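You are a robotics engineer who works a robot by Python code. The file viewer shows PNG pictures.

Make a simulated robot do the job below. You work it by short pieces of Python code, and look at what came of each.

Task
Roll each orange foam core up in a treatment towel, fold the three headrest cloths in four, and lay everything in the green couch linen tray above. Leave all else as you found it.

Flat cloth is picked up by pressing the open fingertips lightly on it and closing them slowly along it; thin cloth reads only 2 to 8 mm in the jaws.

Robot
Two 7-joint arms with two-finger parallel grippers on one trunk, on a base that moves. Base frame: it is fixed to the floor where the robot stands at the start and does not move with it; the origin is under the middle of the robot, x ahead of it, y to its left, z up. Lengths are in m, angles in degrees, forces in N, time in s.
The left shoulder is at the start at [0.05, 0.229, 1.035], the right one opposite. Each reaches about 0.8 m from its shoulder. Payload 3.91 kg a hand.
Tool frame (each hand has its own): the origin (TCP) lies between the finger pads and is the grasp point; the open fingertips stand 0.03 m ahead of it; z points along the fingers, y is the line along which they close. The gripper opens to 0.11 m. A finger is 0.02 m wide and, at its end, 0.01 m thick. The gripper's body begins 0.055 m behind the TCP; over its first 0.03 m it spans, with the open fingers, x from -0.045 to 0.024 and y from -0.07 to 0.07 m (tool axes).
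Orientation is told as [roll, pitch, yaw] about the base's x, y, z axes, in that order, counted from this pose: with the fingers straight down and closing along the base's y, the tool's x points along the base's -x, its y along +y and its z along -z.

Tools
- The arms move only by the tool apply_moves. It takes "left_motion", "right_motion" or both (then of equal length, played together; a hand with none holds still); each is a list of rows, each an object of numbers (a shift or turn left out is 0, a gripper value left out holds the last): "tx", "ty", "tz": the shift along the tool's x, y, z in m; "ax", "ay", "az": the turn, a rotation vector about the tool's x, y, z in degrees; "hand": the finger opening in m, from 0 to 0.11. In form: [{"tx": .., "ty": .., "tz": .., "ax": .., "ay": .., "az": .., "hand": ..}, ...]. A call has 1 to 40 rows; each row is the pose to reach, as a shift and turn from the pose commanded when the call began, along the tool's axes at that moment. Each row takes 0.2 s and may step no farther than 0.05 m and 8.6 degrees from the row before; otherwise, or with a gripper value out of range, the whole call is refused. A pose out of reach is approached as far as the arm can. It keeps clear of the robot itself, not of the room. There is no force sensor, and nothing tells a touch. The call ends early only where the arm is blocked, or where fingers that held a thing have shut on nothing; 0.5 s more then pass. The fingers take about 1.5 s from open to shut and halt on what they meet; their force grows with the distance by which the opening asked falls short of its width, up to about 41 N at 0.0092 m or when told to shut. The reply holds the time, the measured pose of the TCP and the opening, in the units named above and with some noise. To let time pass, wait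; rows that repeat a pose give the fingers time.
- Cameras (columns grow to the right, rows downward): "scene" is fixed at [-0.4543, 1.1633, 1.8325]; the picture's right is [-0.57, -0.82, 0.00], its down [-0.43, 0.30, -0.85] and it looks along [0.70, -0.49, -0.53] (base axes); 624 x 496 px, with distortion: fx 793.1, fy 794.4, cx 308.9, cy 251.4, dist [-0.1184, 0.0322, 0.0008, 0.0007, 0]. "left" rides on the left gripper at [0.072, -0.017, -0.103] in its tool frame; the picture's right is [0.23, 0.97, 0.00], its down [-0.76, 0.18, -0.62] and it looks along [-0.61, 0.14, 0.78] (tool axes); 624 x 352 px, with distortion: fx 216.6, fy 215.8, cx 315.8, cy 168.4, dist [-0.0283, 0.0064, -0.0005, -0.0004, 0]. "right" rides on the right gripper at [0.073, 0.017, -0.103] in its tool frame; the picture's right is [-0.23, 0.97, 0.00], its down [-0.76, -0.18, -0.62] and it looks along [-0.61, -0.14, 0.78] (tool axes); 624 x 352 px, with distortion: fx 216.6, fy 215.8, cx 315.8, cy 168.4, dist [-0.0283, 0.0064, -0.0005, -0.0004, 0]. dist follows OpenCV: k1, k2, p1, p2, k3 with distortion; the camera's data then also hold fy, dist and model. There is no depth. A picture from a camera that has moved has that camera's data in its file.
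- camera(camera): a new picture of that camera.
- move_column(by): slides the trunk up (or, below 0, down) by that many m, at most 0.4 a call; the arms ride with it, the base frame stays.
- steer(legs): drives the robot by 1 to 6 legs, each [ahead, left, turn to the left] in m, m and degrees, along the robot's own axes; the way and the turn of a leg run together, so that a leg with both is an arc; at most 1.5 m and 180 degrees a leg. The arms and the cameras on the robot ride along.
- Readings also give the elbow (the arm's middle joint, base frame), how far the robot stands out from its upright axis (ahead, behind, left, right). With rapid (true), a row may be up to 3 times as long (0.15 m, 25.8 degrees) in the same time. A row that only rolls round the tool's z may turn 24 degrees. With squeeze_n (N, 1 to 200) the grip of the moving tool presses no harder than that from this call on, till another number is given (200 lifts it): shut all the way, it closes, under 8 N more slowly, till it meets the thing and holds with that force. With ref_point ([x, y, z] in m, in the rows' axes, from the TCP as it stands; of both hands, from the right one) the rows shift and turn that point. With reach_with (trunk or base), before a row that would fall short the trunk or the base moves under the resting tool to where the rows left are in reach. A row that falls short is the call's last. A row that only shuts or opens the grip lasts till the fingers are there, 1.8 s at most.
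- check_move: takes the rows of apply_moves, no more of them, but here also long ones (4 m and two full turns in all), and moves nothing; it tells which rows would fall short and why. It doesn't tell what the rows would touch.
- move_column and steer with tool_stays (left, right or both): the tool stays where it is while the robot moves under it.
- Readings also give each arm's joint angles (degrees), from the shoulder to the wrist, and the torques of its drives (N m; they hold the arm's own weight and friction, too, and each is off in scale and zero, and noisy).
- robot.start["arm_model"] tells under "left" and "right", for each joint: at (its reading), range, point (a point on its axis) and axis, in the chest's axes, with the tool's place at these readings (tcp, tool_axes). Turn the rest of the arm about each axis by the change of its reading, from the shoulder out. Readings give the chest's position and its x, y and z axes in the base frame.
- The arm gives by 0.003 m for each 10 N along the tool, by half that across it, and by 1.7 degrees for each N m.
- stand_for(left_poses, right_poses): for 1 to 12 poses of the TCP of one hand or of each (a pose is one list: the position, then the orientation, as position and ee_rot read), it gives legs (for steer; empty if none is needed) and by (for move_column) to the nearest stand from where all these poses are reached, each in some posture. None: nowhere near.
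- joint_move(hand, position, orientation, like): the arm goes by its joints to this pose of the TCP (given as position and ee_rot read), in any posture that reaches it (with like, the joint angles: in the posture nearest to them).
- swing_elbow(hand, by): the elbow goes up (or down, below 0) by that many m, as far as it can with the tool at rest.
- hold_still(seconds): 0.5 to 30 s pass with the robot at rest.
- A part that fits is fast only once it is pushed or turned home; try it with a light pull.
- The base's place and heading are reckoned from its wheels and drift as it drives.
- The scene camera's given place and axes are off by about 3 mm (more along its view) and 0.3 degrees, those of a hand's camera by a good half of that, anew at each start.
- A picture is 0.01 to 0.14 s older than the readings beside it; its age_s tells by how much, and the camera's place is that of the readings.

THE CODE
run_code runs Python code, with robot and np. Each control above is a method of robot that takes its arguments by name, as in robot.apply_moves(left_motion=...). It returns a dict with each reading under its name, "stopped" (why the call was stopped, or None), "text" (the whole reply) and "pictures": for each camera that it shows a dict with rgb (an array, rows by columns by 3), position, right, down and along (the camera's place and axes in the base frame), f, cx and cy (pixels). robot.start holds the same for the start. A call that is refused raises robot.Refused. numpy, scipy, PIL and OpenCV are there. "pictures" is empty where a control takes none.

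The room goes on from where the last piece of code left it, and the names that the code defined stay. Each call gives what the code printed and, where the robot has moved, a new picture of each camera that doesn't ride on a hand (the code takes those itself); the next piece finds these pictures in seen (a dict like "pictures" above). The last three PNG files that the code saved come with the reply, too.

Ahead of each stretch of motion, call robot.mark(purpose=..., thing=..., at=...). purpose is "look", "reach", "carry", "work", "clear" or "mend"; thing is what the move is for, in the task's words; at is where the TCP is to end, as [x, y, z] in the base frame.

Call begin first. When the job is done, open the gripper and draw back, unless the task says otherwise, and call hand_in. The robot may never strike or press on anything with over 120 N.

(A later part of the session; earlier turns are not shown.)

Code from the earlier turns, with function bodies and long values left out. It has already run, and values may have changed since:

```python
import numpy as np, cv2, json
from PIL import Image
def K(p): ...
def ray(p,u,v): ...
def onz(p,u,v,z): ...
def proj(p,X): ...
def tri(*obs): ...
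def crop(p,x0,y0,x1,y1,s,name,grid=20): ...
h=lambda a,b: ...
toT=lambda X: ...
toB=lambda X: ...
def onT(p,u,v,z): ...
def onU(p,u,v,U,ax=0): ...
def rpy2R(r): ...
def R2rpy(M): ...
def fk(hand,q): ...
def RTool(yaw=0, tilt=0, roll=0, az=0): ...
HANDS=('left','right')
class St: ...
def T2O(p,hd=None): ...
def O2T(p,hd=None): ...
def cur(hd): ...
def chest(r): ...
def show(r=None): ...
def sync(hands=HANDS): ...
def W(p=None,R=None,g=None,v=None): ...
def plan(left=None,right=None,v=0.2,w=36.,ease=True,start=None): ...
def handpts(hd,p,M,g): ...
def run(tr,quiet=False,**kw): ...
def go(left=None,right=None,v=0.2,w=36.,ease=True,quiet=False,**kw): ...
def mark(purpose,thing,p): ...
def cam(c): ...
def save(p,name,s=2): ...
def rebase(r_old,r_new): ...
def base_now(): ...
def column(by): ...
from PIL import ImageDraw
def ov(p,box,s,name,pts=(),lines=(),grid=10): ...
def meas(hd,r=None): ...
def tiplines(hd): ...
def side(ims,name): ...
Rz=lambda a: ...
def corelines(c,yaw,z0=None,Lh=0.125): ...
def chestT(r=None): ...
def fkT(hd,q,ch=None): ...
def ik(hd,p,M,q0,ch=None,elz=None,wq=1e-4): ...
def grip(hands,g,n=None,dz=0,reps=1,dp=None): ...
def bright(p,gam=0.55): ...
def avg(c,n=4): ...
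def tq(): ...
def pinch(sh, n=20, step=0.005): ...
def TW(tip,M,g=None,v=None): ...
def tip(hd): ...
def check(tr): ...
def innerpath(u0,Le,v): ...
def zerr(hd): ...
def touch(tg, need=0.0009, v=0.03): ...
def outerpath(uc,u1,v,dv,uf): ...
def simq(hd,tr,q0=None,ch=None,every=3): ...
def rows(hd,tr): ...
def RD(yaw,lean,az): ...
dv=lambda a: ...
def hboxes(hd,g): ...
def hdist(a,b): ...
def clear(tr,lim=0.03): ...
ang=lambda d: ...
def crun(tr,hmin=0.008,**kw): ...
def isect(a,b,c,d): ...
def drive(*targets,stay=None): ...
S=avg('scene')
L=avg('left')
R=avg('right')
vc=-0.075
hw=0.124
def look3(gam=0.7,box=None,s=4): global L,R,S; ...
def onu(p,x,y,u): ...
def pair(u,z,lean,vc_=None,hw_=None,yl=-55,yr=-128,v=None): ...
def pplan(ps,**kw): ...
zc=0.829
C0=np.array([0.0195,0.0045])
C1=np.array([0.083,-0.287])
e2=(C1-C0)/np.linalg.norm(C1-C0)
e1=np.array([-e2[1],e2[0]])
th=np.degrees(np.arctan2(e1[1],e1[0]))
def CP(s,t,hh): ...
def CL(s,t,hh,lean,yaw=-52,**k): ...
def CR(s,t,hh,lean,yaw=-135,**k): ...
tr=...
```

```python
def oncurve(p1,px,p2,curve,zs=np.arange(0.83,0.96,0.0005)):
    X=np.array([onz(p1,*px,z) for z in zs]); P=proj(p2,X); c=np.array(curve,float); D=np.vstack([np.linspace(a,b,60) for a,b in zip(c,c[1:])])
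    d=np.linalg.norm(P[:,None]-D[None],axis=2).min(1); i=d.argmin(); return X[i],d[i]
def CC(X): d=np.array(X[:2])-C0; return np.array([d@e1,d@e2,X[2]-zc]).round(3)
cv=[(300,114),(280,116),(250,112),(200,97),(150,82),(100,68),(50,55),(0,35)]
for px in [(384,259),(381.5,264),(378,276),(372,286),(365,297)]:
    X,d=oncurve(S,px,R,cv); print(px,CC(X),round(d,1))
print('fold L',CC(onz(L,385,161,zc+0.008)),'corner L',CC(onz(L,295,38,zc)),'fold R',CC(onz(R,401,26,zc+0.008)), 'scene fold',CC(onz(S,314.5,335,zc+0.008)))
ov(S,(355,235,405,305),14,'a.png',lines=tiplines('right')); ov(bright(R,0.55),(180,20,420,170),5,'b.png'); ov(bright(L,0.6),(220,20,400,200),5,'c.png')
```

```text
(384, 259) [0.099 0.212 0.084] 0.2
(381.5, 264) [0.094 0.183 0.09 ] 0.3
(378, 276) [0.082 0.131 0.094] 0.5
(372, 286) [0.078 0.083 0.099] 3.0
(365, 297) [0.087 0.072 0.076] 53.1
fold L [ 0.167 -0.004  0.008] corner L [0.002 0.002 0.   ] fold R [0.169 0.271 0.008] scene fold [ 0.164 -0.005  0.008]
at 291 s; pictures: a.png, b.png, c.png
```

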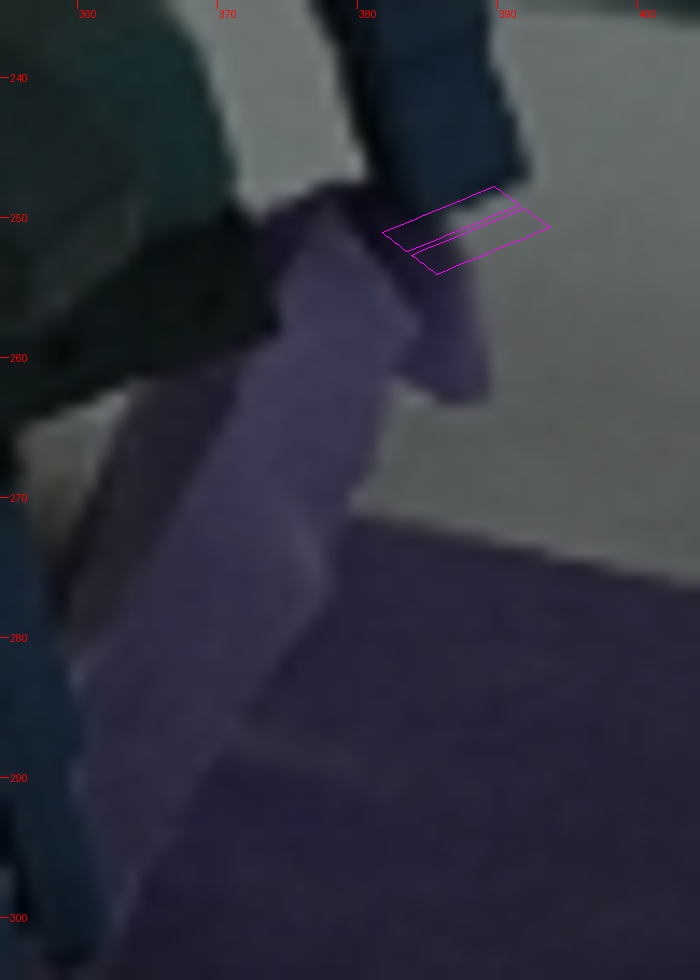

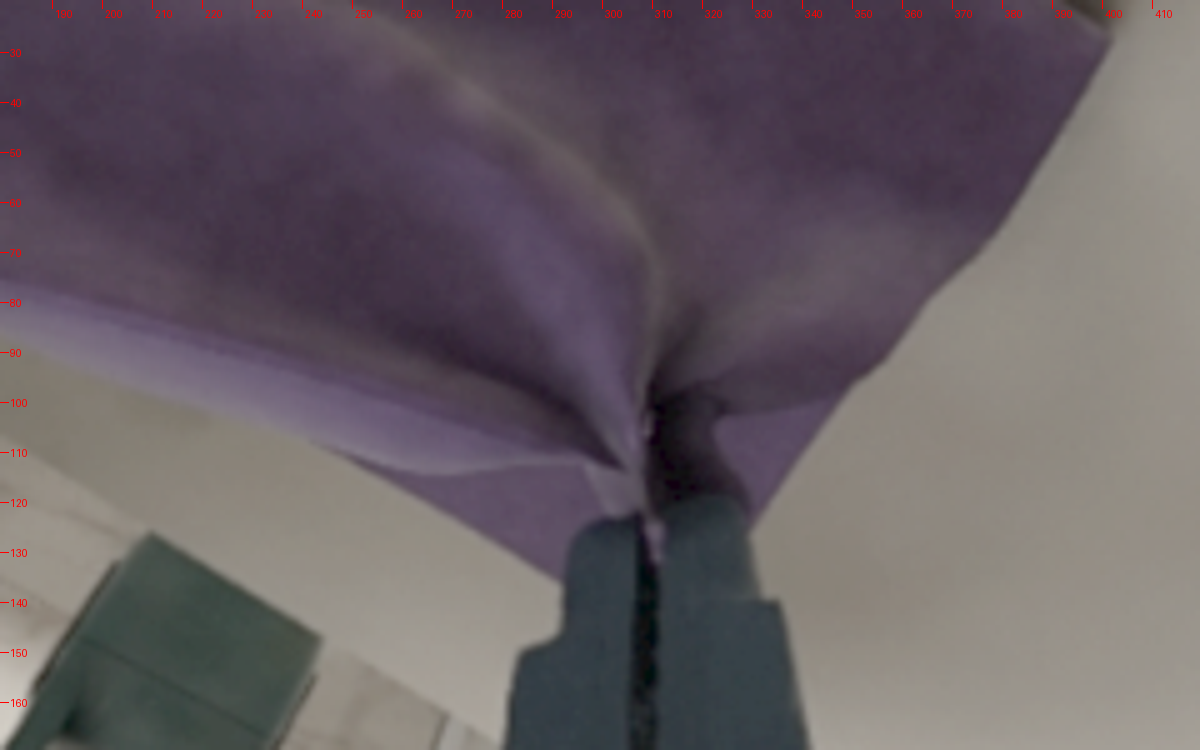

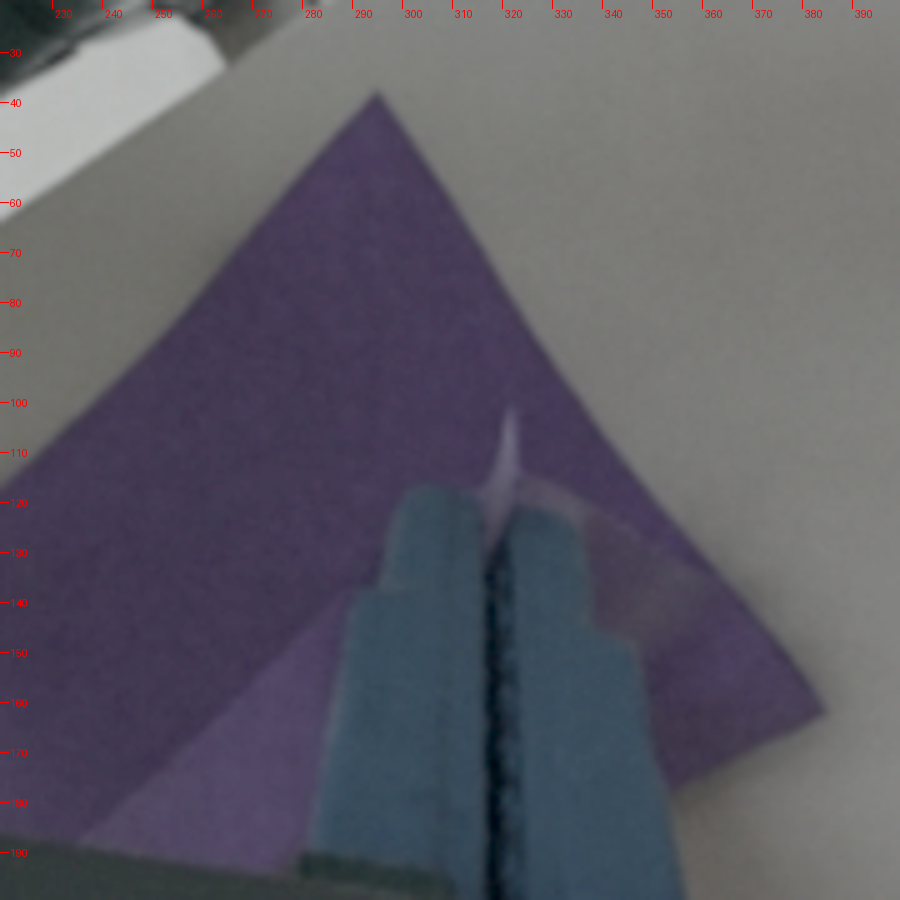

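```python
def crun(tr,hmin=0.008,fmin=0.008,**kw):
    if not check(tr): raise RuntimeError('not in reach')
    cl=clear(tr)
    if cl.get('hands',(1,))[0]<hmin: raise RuntimeError('hands too close')
    for k,x in cl.items():
        if k!='hands' and k[1] not in('tip',) and x[0]<fmin and not (x[1]==0): raise RuntimeError('too close %s %s'%(k,x))
    return run(tr,**kw)
tr=plan(left=[CL(0.05,0.011,0.07,-16),CL(0.028,0.012,0.028,-12)],right=[CR(0.07,0.254,0.06,-16),CR(0.045,0.256,0.03,-14)],v=0.08,w=25)
mark('work','purple headrest cloth',tr['right'][-1][0])
crun(tr)
look3(box=(300,230,470,400),s=6)
```

```text
rows 8 clear {('left', 'tip', 'table'): (0.0251, 7), ('right', 'wrist', 'shelf'): (0.0122, 0), ('right', 'tip', 'table'): (0.0266, 7)}
every row is in reach
t 292.8 stopped None | chest T [-0.276 -0.101  1.281] hdg 7.2 out [0.5, 0.3, 0.37, 0.46]
  left [ 0.0555 -0.0007  0.8869] err mm [ 0.  -0.8  0.6] deg [-0.1  0.  -0.2] w 0.0022 q [85, 17, -124, 99, 92, -56, 32] elb [0.03 0.25 1.24]
  right [ 0.1243 -0.2336  0.887 ] err mm [-0.8  0.9 -1.1] deg [0.1 0.5 0.4] w 0.0018 q [86, 33, -125, 93, -83, 62, 5] elb [ 0.09 -0.44  1.25]
at 293 s; pictures: scene, a.png, b.png, c.png
```

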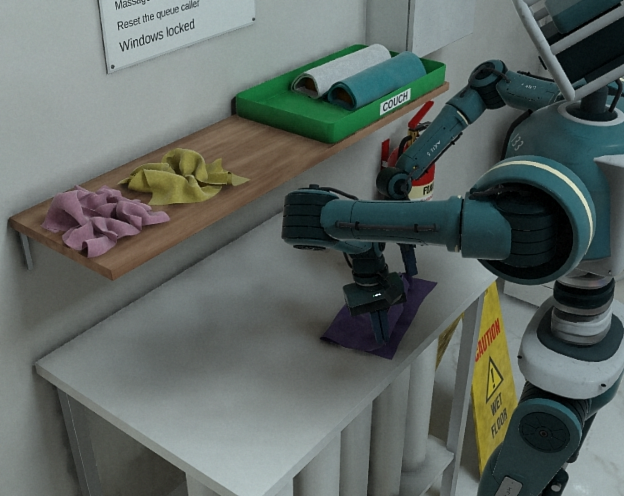

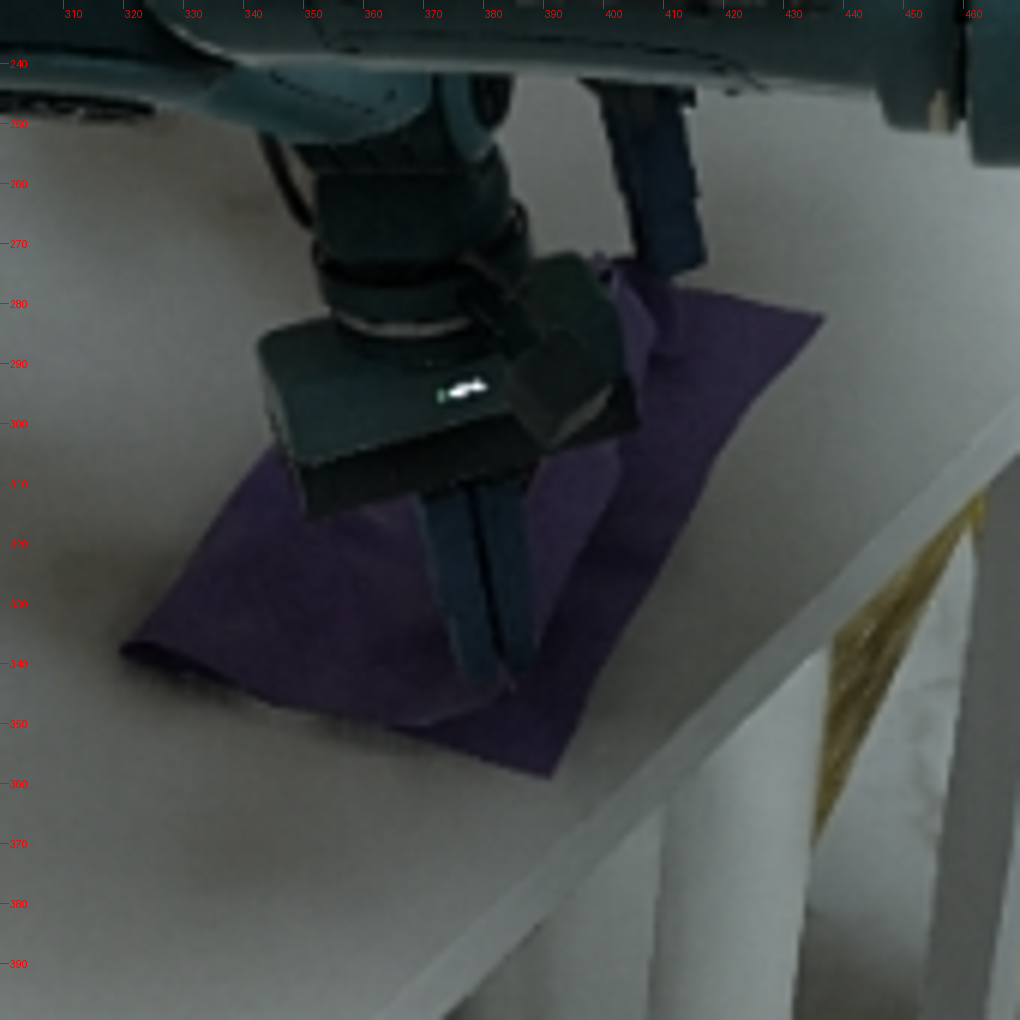

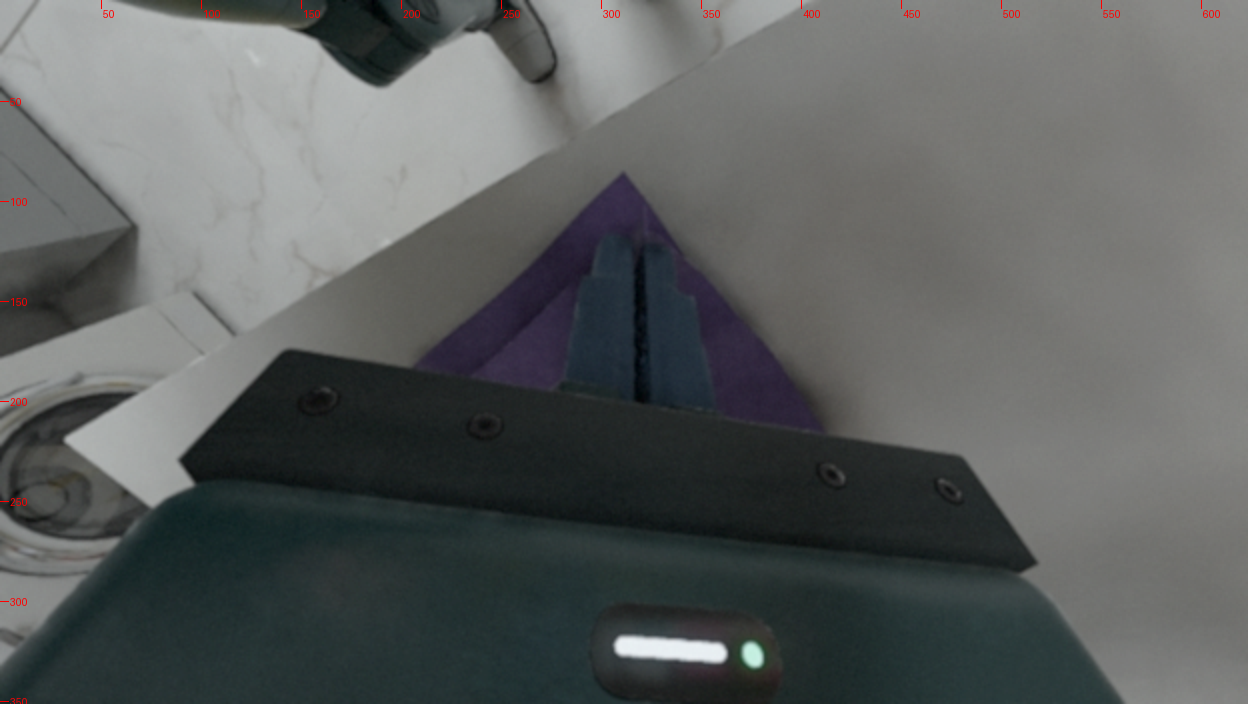

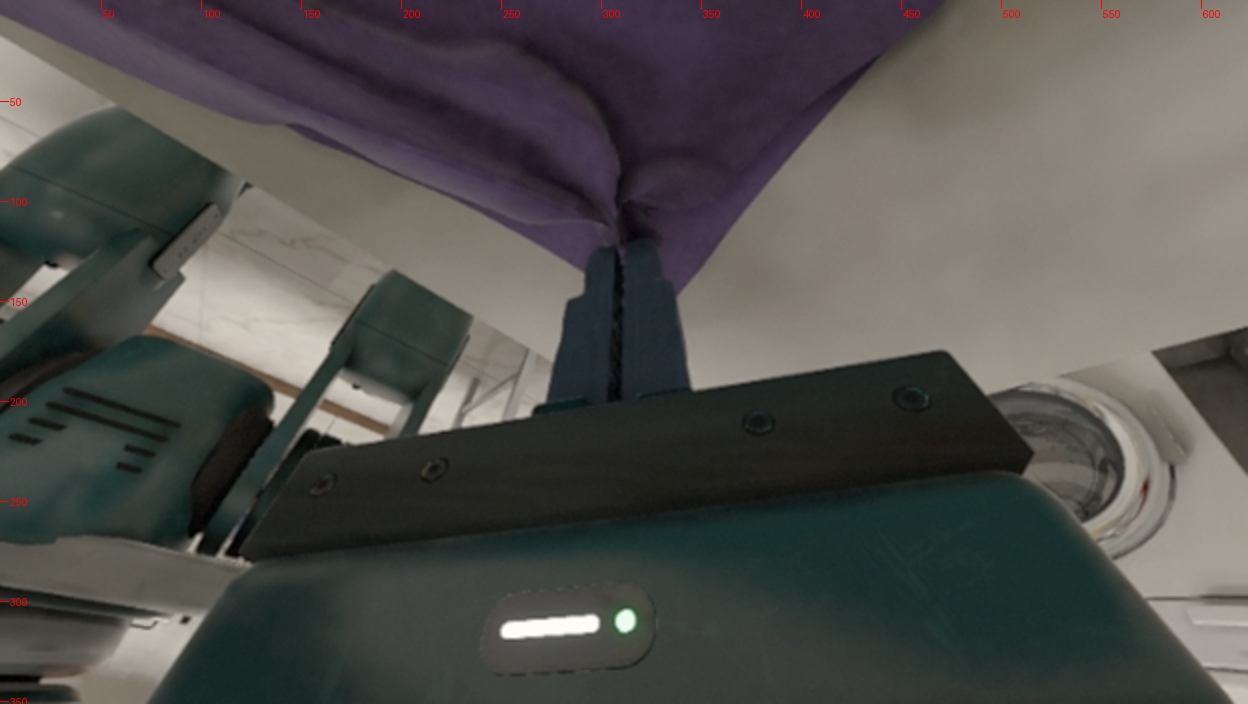

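```python
print('fold',[CC(onz(S,*px,zc+0.005)).tolist() for px in [(319.3,338),(330,326),(338,314),(345,305)]])
print('bottom corner L',CC(onz(L,312,86,zc)),'S',CC(onz(S,390.9,358.6,zc)),CC(onz(S,436.6,282.2,zc)))
print('top left edge',[CC(onz(L,*px,zc+0.004)).tolist() for px in [(412,215),(385,175),(360,146)]])
print('R cam side edge',[CC(onz(R,*px,zc+0.002)).tolist() for px in [(472,0),(438,30),(400,68),(360,122),(340,146)]])
print('R cam top layer edge',[CC(onz(R,*px,zc+0.008)).tolist() for px in [(438,28),(400,55),(370,85)]])
print('R cam near edge',[CC(onz(R,*px,zc)).tolist() for px in [(290,135),(240,105),(200,86),(145,63)]])
ov(bright(R,0.5),(220,0,480,170),4,'b.png'); ov(bright(S,0.6),(385,260,445,320),14,'a.png')
```

```text
fold [[0.153, -0.006, 0.005], [0.15, 0.04, 0.005], [0.151, 0.086, 0.005], [0.151, 0.122, 0.005]]
bottom corner L [0.003 0.002 0.   ] S [-0.  0.  0.] [-0.     0.298  0.   ]
top left edge [[0.151, -0.003, 0.004], [0.098, -0.004, 0.004], [0.063, -0.001, 0.004]]
R cam side edge [[0.146, 0.281, 0.002], [0.128, 0.279, 0.002], [0.102, 0.279, 0.002], [0.055, 0.287, 0.002], [0.023, 0.29, 0.002]]
R cam top layer edge [[0.129, 0.276, 0.008], [0.109, 0.27, 0.008], [0.085, 0.269, 0.008]]
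R cam near edge [[0.005, 0.248, 0.0], [0.008, 0.2, 0.0], [0.006, 0.168, 0.0], [0.001, 0.129, 0.0]]
at 293 s; pictures: b.png, a.png
```

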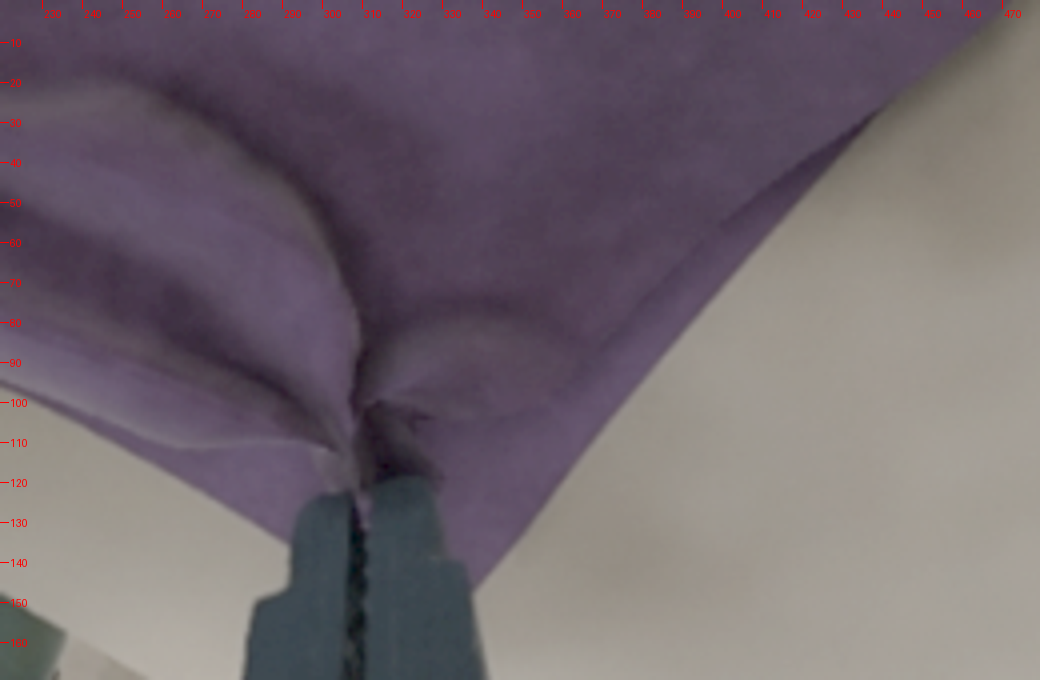

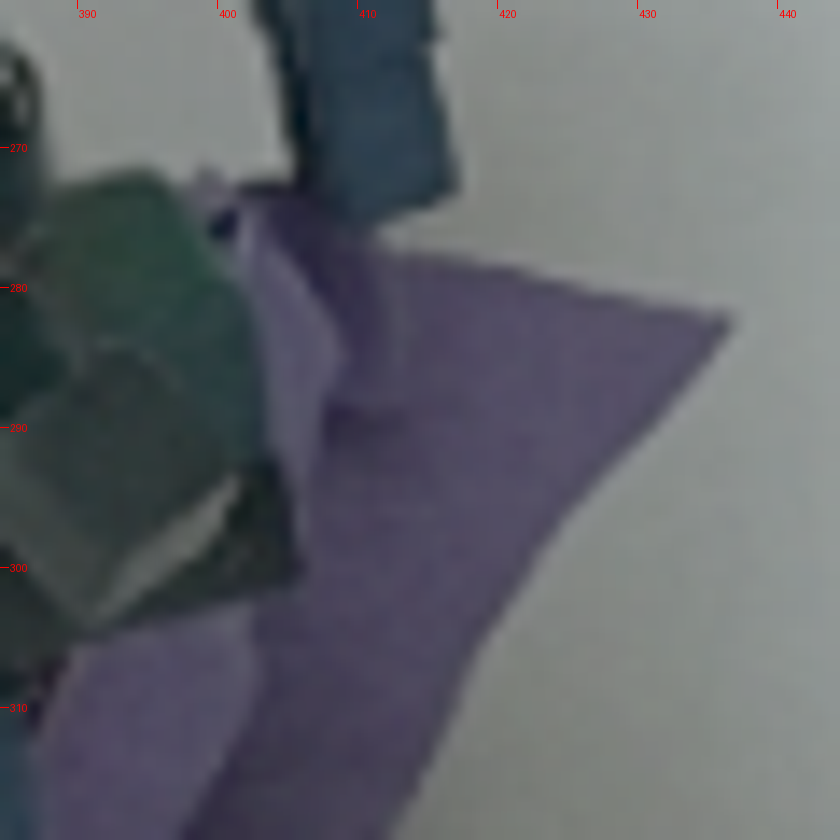

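```python
tr=plan(left=[CL(0.018,0.015,0.018,-10),CL(0.015,0.015,0.007,-8)],right=[CR(0.027,0.264,0.028,-14),CR(0.028,0.265,0.013,-12)],v=0.04,w=25)
mark('work','purple headrest cloth',tr['right'][-1][0])
crun(tr,quiet=True)
mark('clear','purple headrest cloth',CP(0.06,0.2,0.12))
tr=plan(left=[CL(0.015,0.015,0.010,-8,g=0.02),CL(0.015,0.005,0.05,-5,g=0.028),CL(0.03,-0.10,0.14,0,yaw=-45,g=0.028)],
        right=[CR(0.028,0.265,0.016,-12,g=0.02),CR(0.03,0.265,0.055,-8,yaw=-140,g=0.03),CR(0.06,0.19,0.10,0,yaw=-170,g=0.04)],v=0.15,w=36)
crun(tr)
look3(box=(300,230,470,400),s=6)
```

```text
rows 6 clear {('left', 'tip', 'table'): (0.005, 5), ('right', 'tip', 'table'): (0.0101, 5)}
every row is in reach
rows 9 clear {('left', 'tip', 'table'): (0.0051, 0), ('right', 'tip', 'table'): (0.0099, 0)}
every row is in reach
t 297.3 stopped None | chest T [-0.276 -0.101  1.277] hdg 7.2 out [0.5, 0.3, 0.51, 0.45]
  left [0.0274 0.109  0.999 ] err mm [-0.1  0.4  0. ] deg [0.  0.2 0. ] w 0.0288 q [102, 45, -123, 129, 81, -66, 43] elb [-0.06  0.37  1.32]
  right [ 0.1184 -0.1679  0.9589] err mm [-0.2  0.5 -0.1] deg [-0.2 -0.3  0.1] w 0.0389 q [93, 32, -118, 109, -97, 64, 63] elb [ 0.09 -0.43  1.28]
at 297 s; pictures: scene, a.png, b.png, c.png
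```

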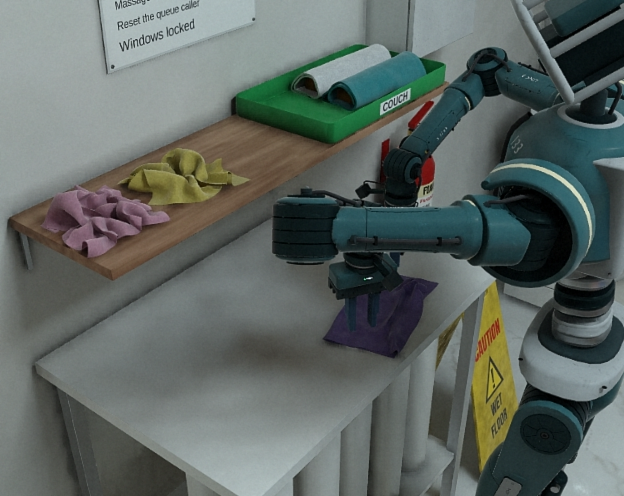

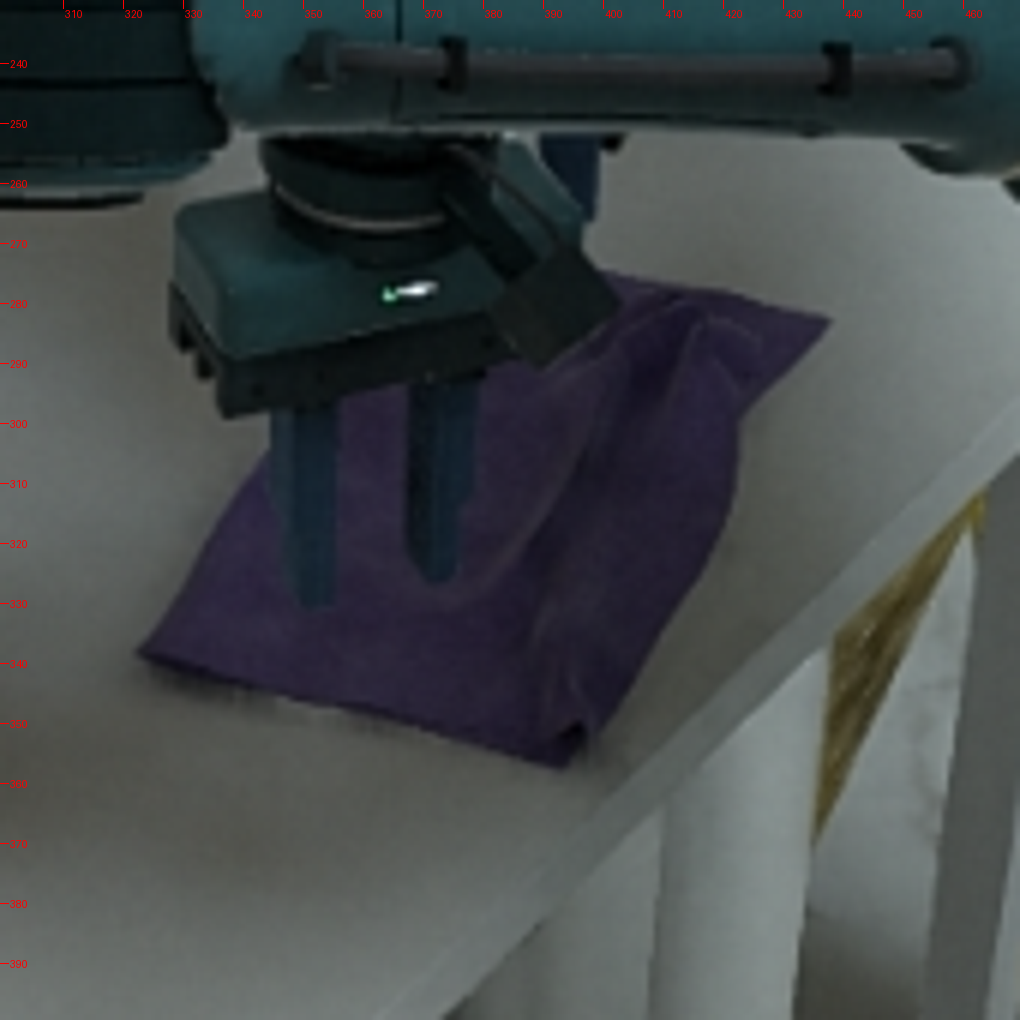

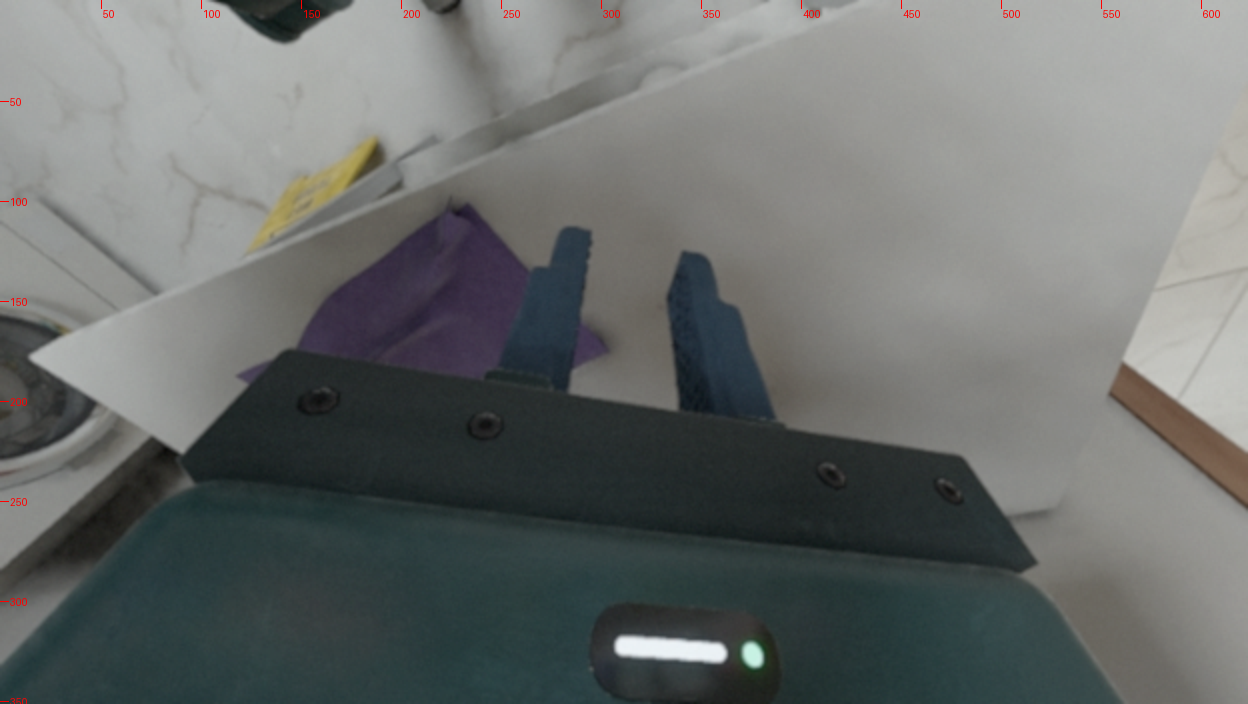

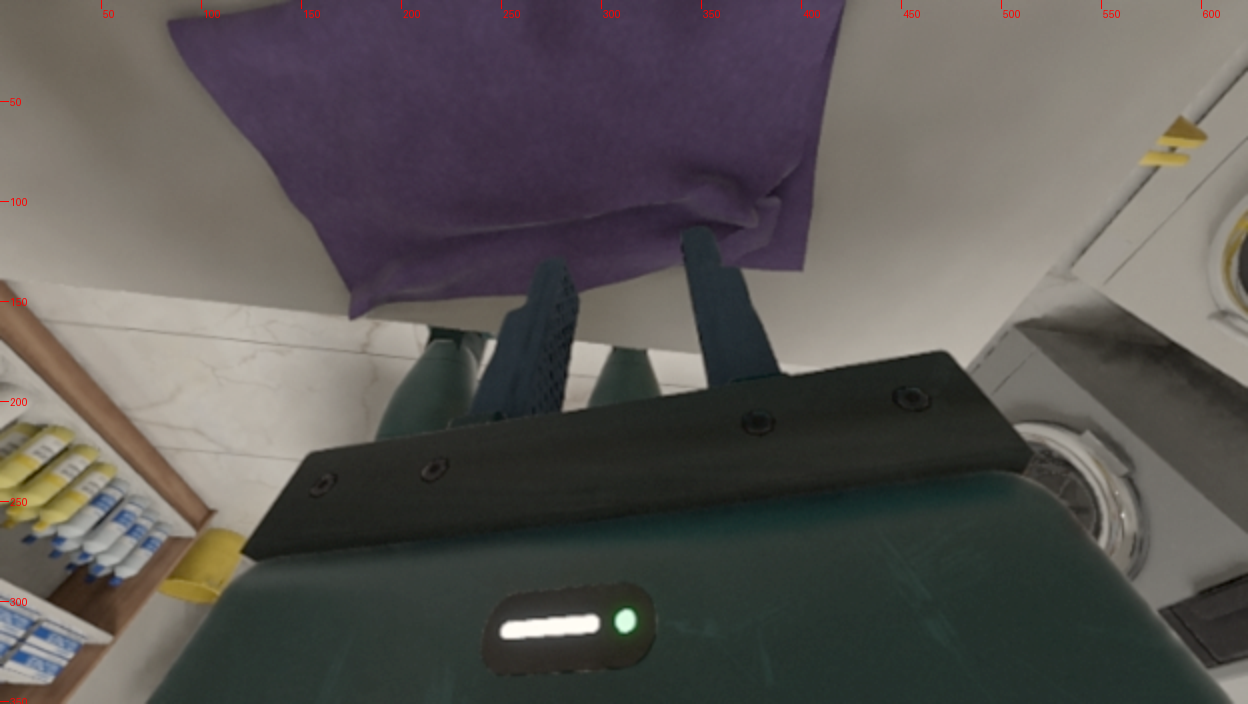

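```python
def ortho(p,box,z,name,res=0.0005,gam=0.6,cs=False,pts=()):
    # top view of the plane z: box=(u0,u1,v0,v1); u up, v to the left
    u0,u1,v0,v1=box; us=np.arange(u1,u0,-res); vs=np.arange(v1,v0,-res)
    U,V=np.meshgrid(us,vs,indexing='ij'); X=np.stack([U,V,np.full_like(U,z)],-1).reshape(-1,3)
    P=proj(p,X).reshape(len(us),len(vs),2).astype(np.float32)
    bad=((X-p['position'])@p['along']<0.02).reshape(U.shape); P[bad]=-1
    im=cv2.remap(bright(p,gam)['rgb'],P[...,0],P[...,1],cv2.INTER_CUBIC); im=Image.fromarray(im); d=ImageDraw.Draw(im)
    for u in np.arange(np.ceil(u0/0.02)*0.02,u1,0.02): y=(u1-u)/res; d.line([0,y,8,y],fill=(255,0,0)); d.text((10,y-5),'%.2f'%u,fill=(255,0,0))
    for v in np.arange(np.ceil(v0/0.02)*0.02,v1,0.02): x=(v1-v)/res; d.line([x,0,x,8],fill=(255,0,0)); d.text((x-14,10),'%.2f'%v,fill=(255,0,0))
    for q in pts: x=(v1-q[1])/res;y=(u1-q[0])/res; d.ellipse([x-3,y-3,x+3,y+3],outline=(255,255,0))
    im.save(name); return im
import cv2
R=avg('right',4)
ortho(R,(0,0.26,-0.32,0.06),zc+0.003,'a.png',res=0.0004)
ov(bright(R,0.55),(310,55,420,145),10,'b.png'); ov(bright(S,0.55),(385,265,445,330),14,'c.png')
```

```text
at 297 s; pictures: a.png, b.png, c.png
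```

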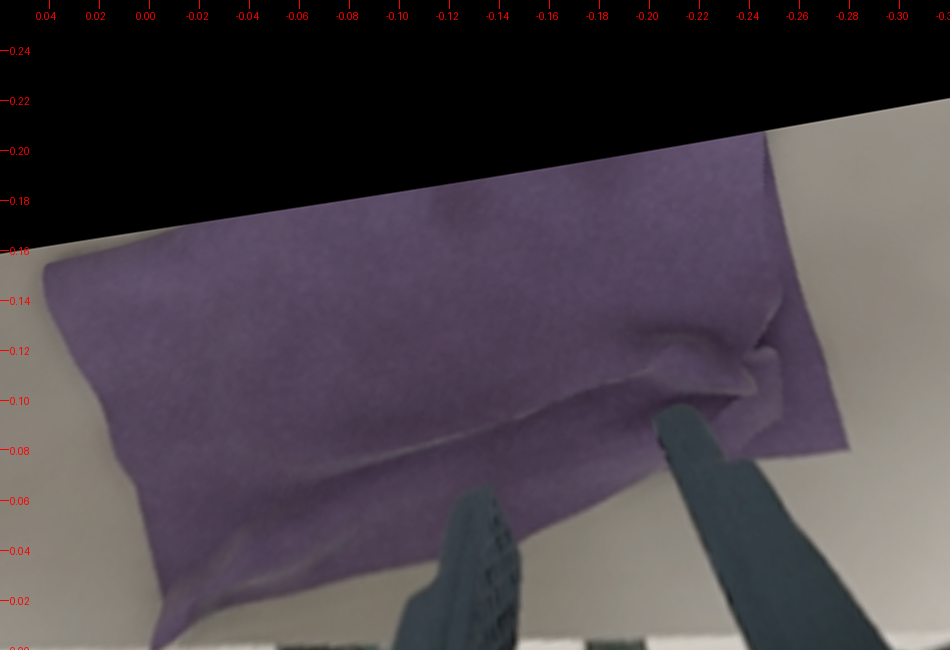

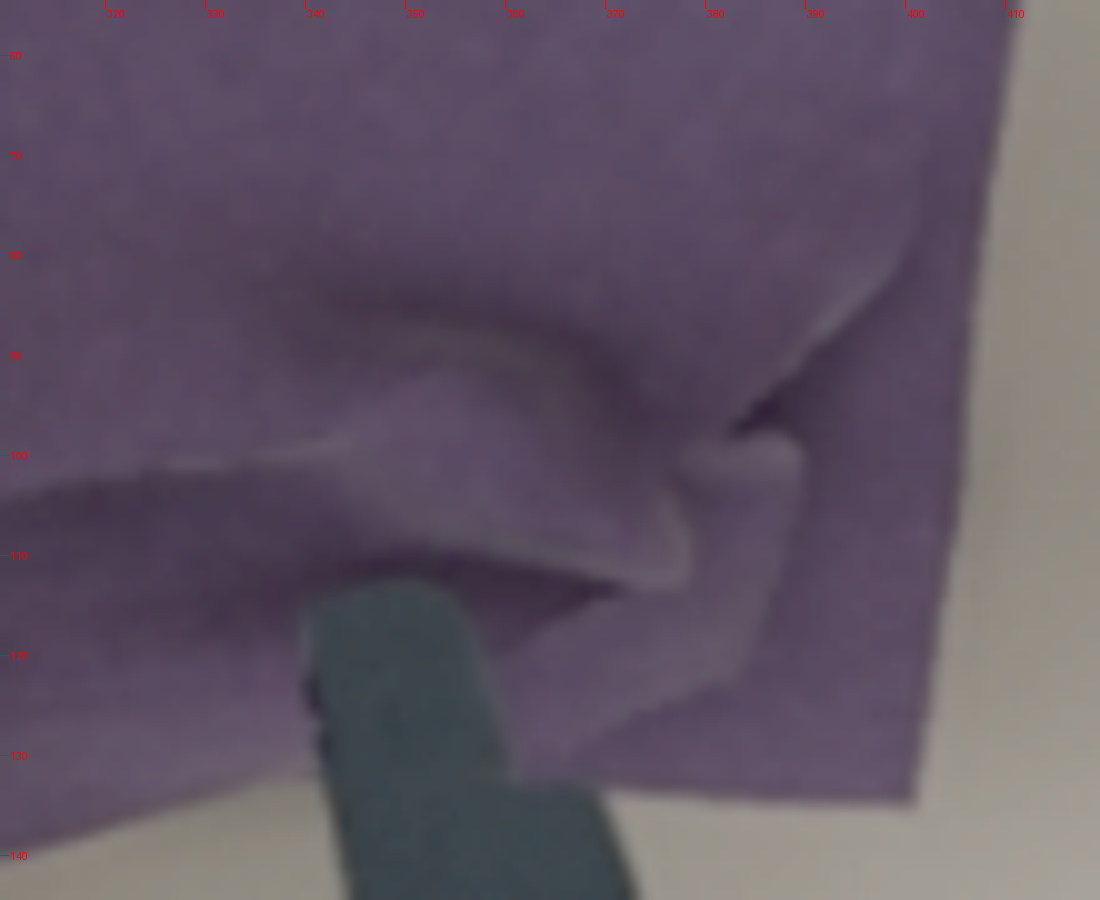

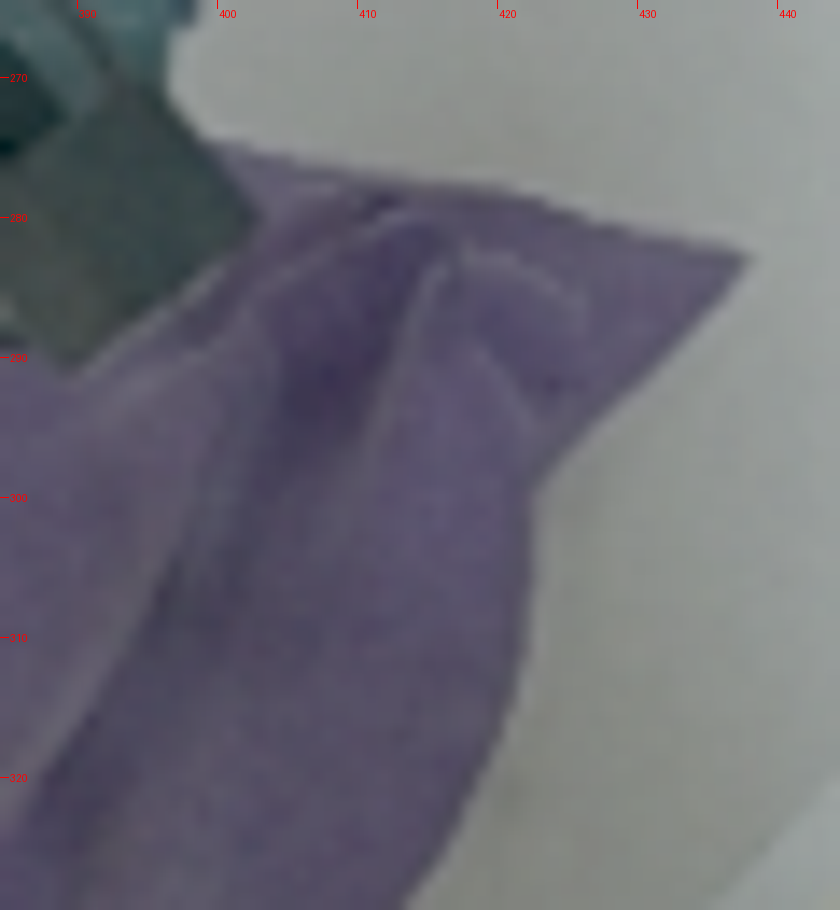

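```python
Pm=np.array([0.118,-0.120]); Mm=RD(-180+th,0,0)
mark('reach','purple headrest cloth',np.r_[Pm,0.858])
crun(plan(right=[TW(np.r_[Pm,0.842],Mm,g=0.04)],v=0.12),quiet=True)
touch({'right':(np.r_[Pm,0.8275],Mm)},need=0.0012)
pinch({'right':np.r_[e2*0.0096,0]},n=20,step=0.005)
look3(box=(300,230,470,400),s=6)
```

```text
rows 6 clear {('right', 'tip', 'table'): (0.013, 5)}
every row is in reach
press mm {'right': (np.float64(0.8), np.float64(0.8583))}
press mm {'right': (np.float64(0.3), np.float64(0.856))}
press mm {'right': (np.float64(1.2), np.float64(0.8551))}
t 303.5 stopped None | chest T [-0.276 -0.101  1.279] hdg 7.2 out [0.5, 0.3, 0.51, 0.39]
  left [0.0273 0.1086 0.999 ] err mm [-0.2  0.   0. ] deg [0.  0.2 0. ] w 0.0288 q [102, 45, -123, 129, 81, -66, 43] elb [-0.06  0.37  1.32]
  right [ 0.1204 -0.1283  0.8551] err mm [0.3 1.1 3. ] deg [ 0.4 -0.2  0. ] w 0.0018 q [79, 20, -121, 93, -104, 56, 74] elb [ 0.1  -0.38  1.21]
at 303 s; pictures: scene, a.png, b.png, c.png
```

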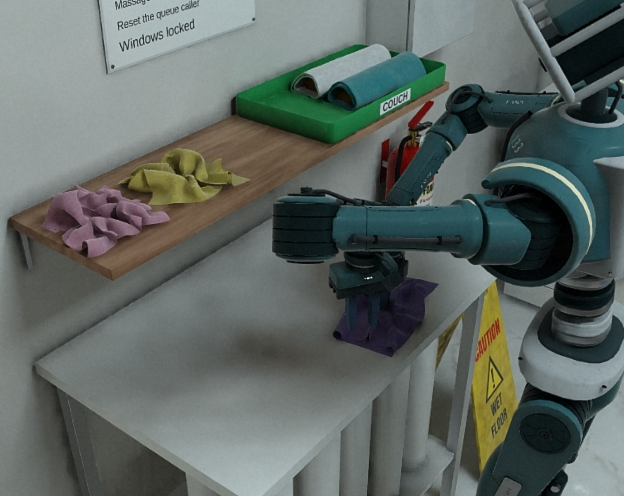

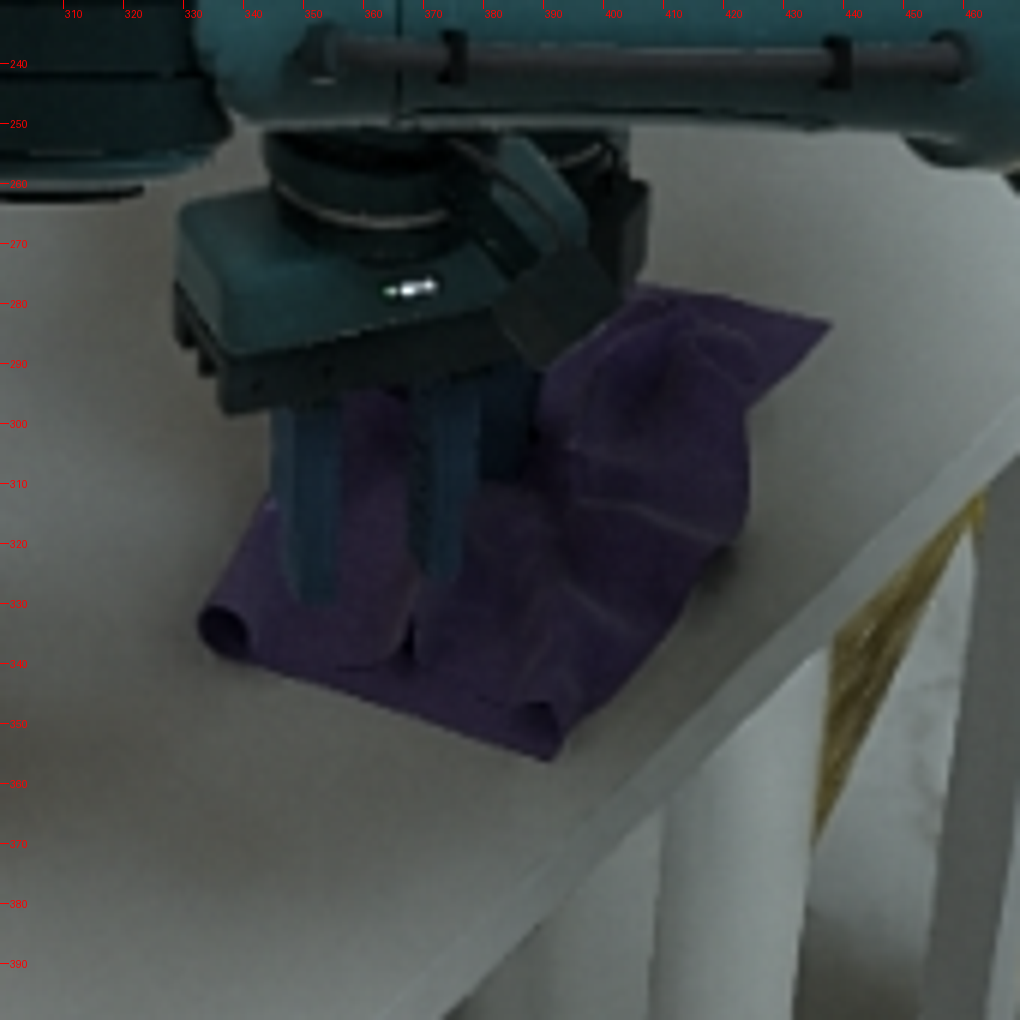

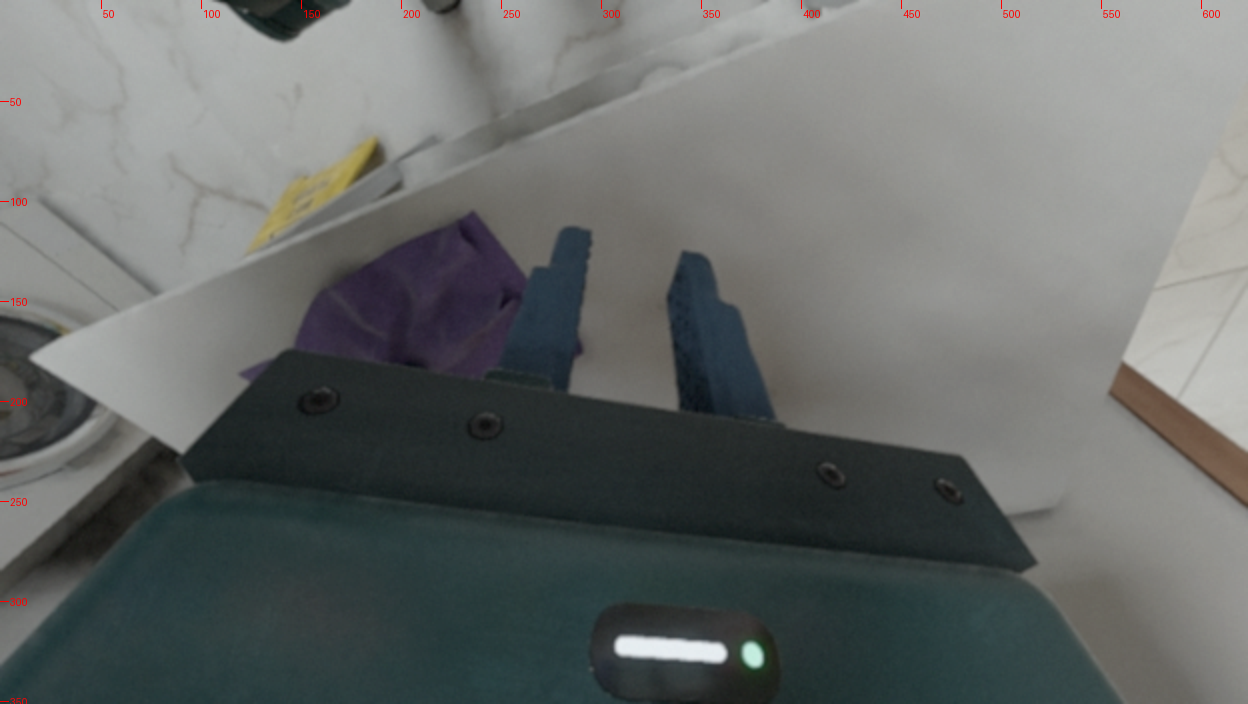

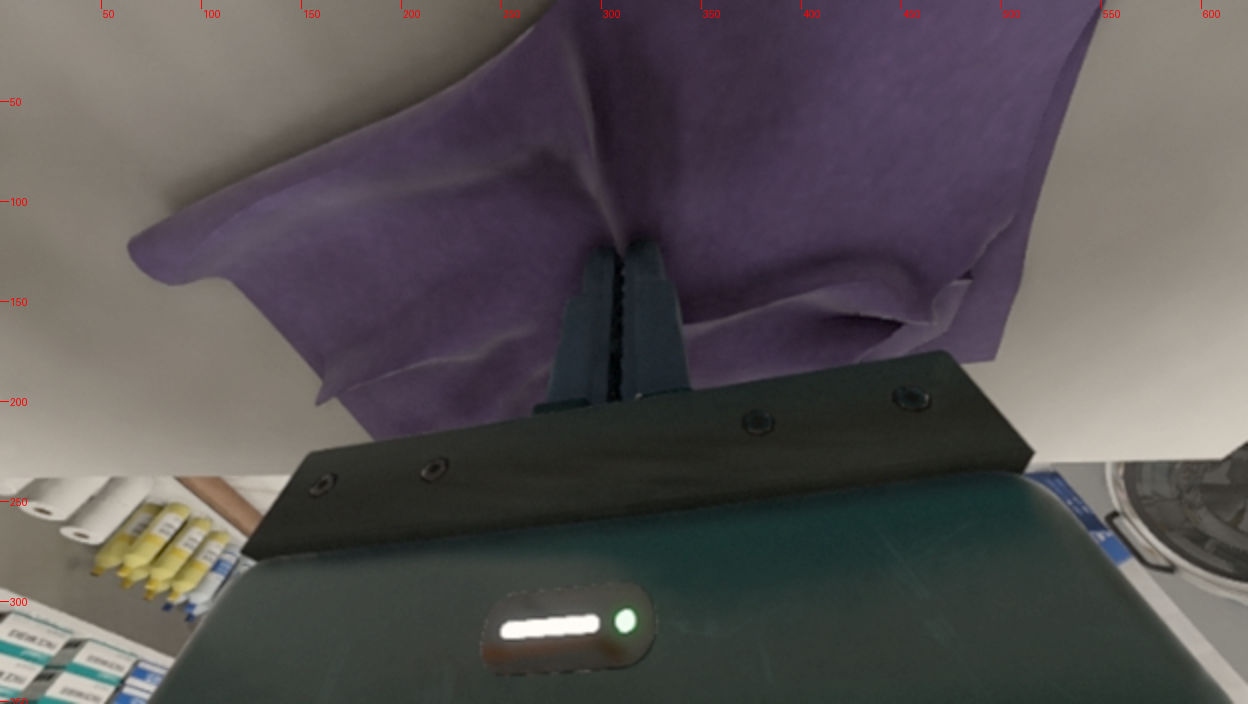

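```python
mark('mend','purple headrest cloth',CP(0.07,0.04,0.10))
p,M,_=cur('right'); N=8
tr={'right':[(p+np.r_[-e2*0.0096*(i+1)/N,0.002*min(1,(i+1)/2)],M,0.042*(i+1)/N) for i in range(N)]}
run(tr,quiet=True)
t0=tip('right')
tr=plan(left=[TW((0.06,0.18,0.98),RD(-40,0,0)),TW((0.14,0.31,1.0),RD(-30,0,0))],right=[TW(t0+[0,0,0.03],Mm),TW(CP(0.07,0.05,0.07),Mm,g=0.032)],v=0.16)
crun(tr)
S=avg('scene',3);R=avg('right',4)
ov(bright(S,0.6),(310,265,450,370),8,'a.png'); save(bright(R,0.6),'b.png'); ortho(R,(0,0.22,-0.30,0.06),zc+0.002,'c.png',res=0.0004)
```

```text
rows 9 clear {('right', 'tip', 'table'): (0.0011, 0)}
every row is in reach
t 307.7 stopped None | chest T [-0.276 -0.101  1.278] hdg 7.2 out [0.52, 0.3, 0.56, 0.32]
  left [0.1404 0.3105 1.0304] err mm [0.4 0.5 0.4] deg [-0.   0.1 -0.3] w 0.0288 q [104, 61, -119, 96, 95, -73, -5] elb [-0.13  0.41  1.31]
  right [ 0.0983 -0.0299  0.93  ] err mm [-0.3 -0.4  1. ] deg [ 0.1 -0.2 -0.2] w 0.0324 q [84, 8, -113, 92, -97, 66, 82] elb [ 0.11 -0.31  1.24]
at 308 s; pictures: scene, a.png, b.png, c.png
```

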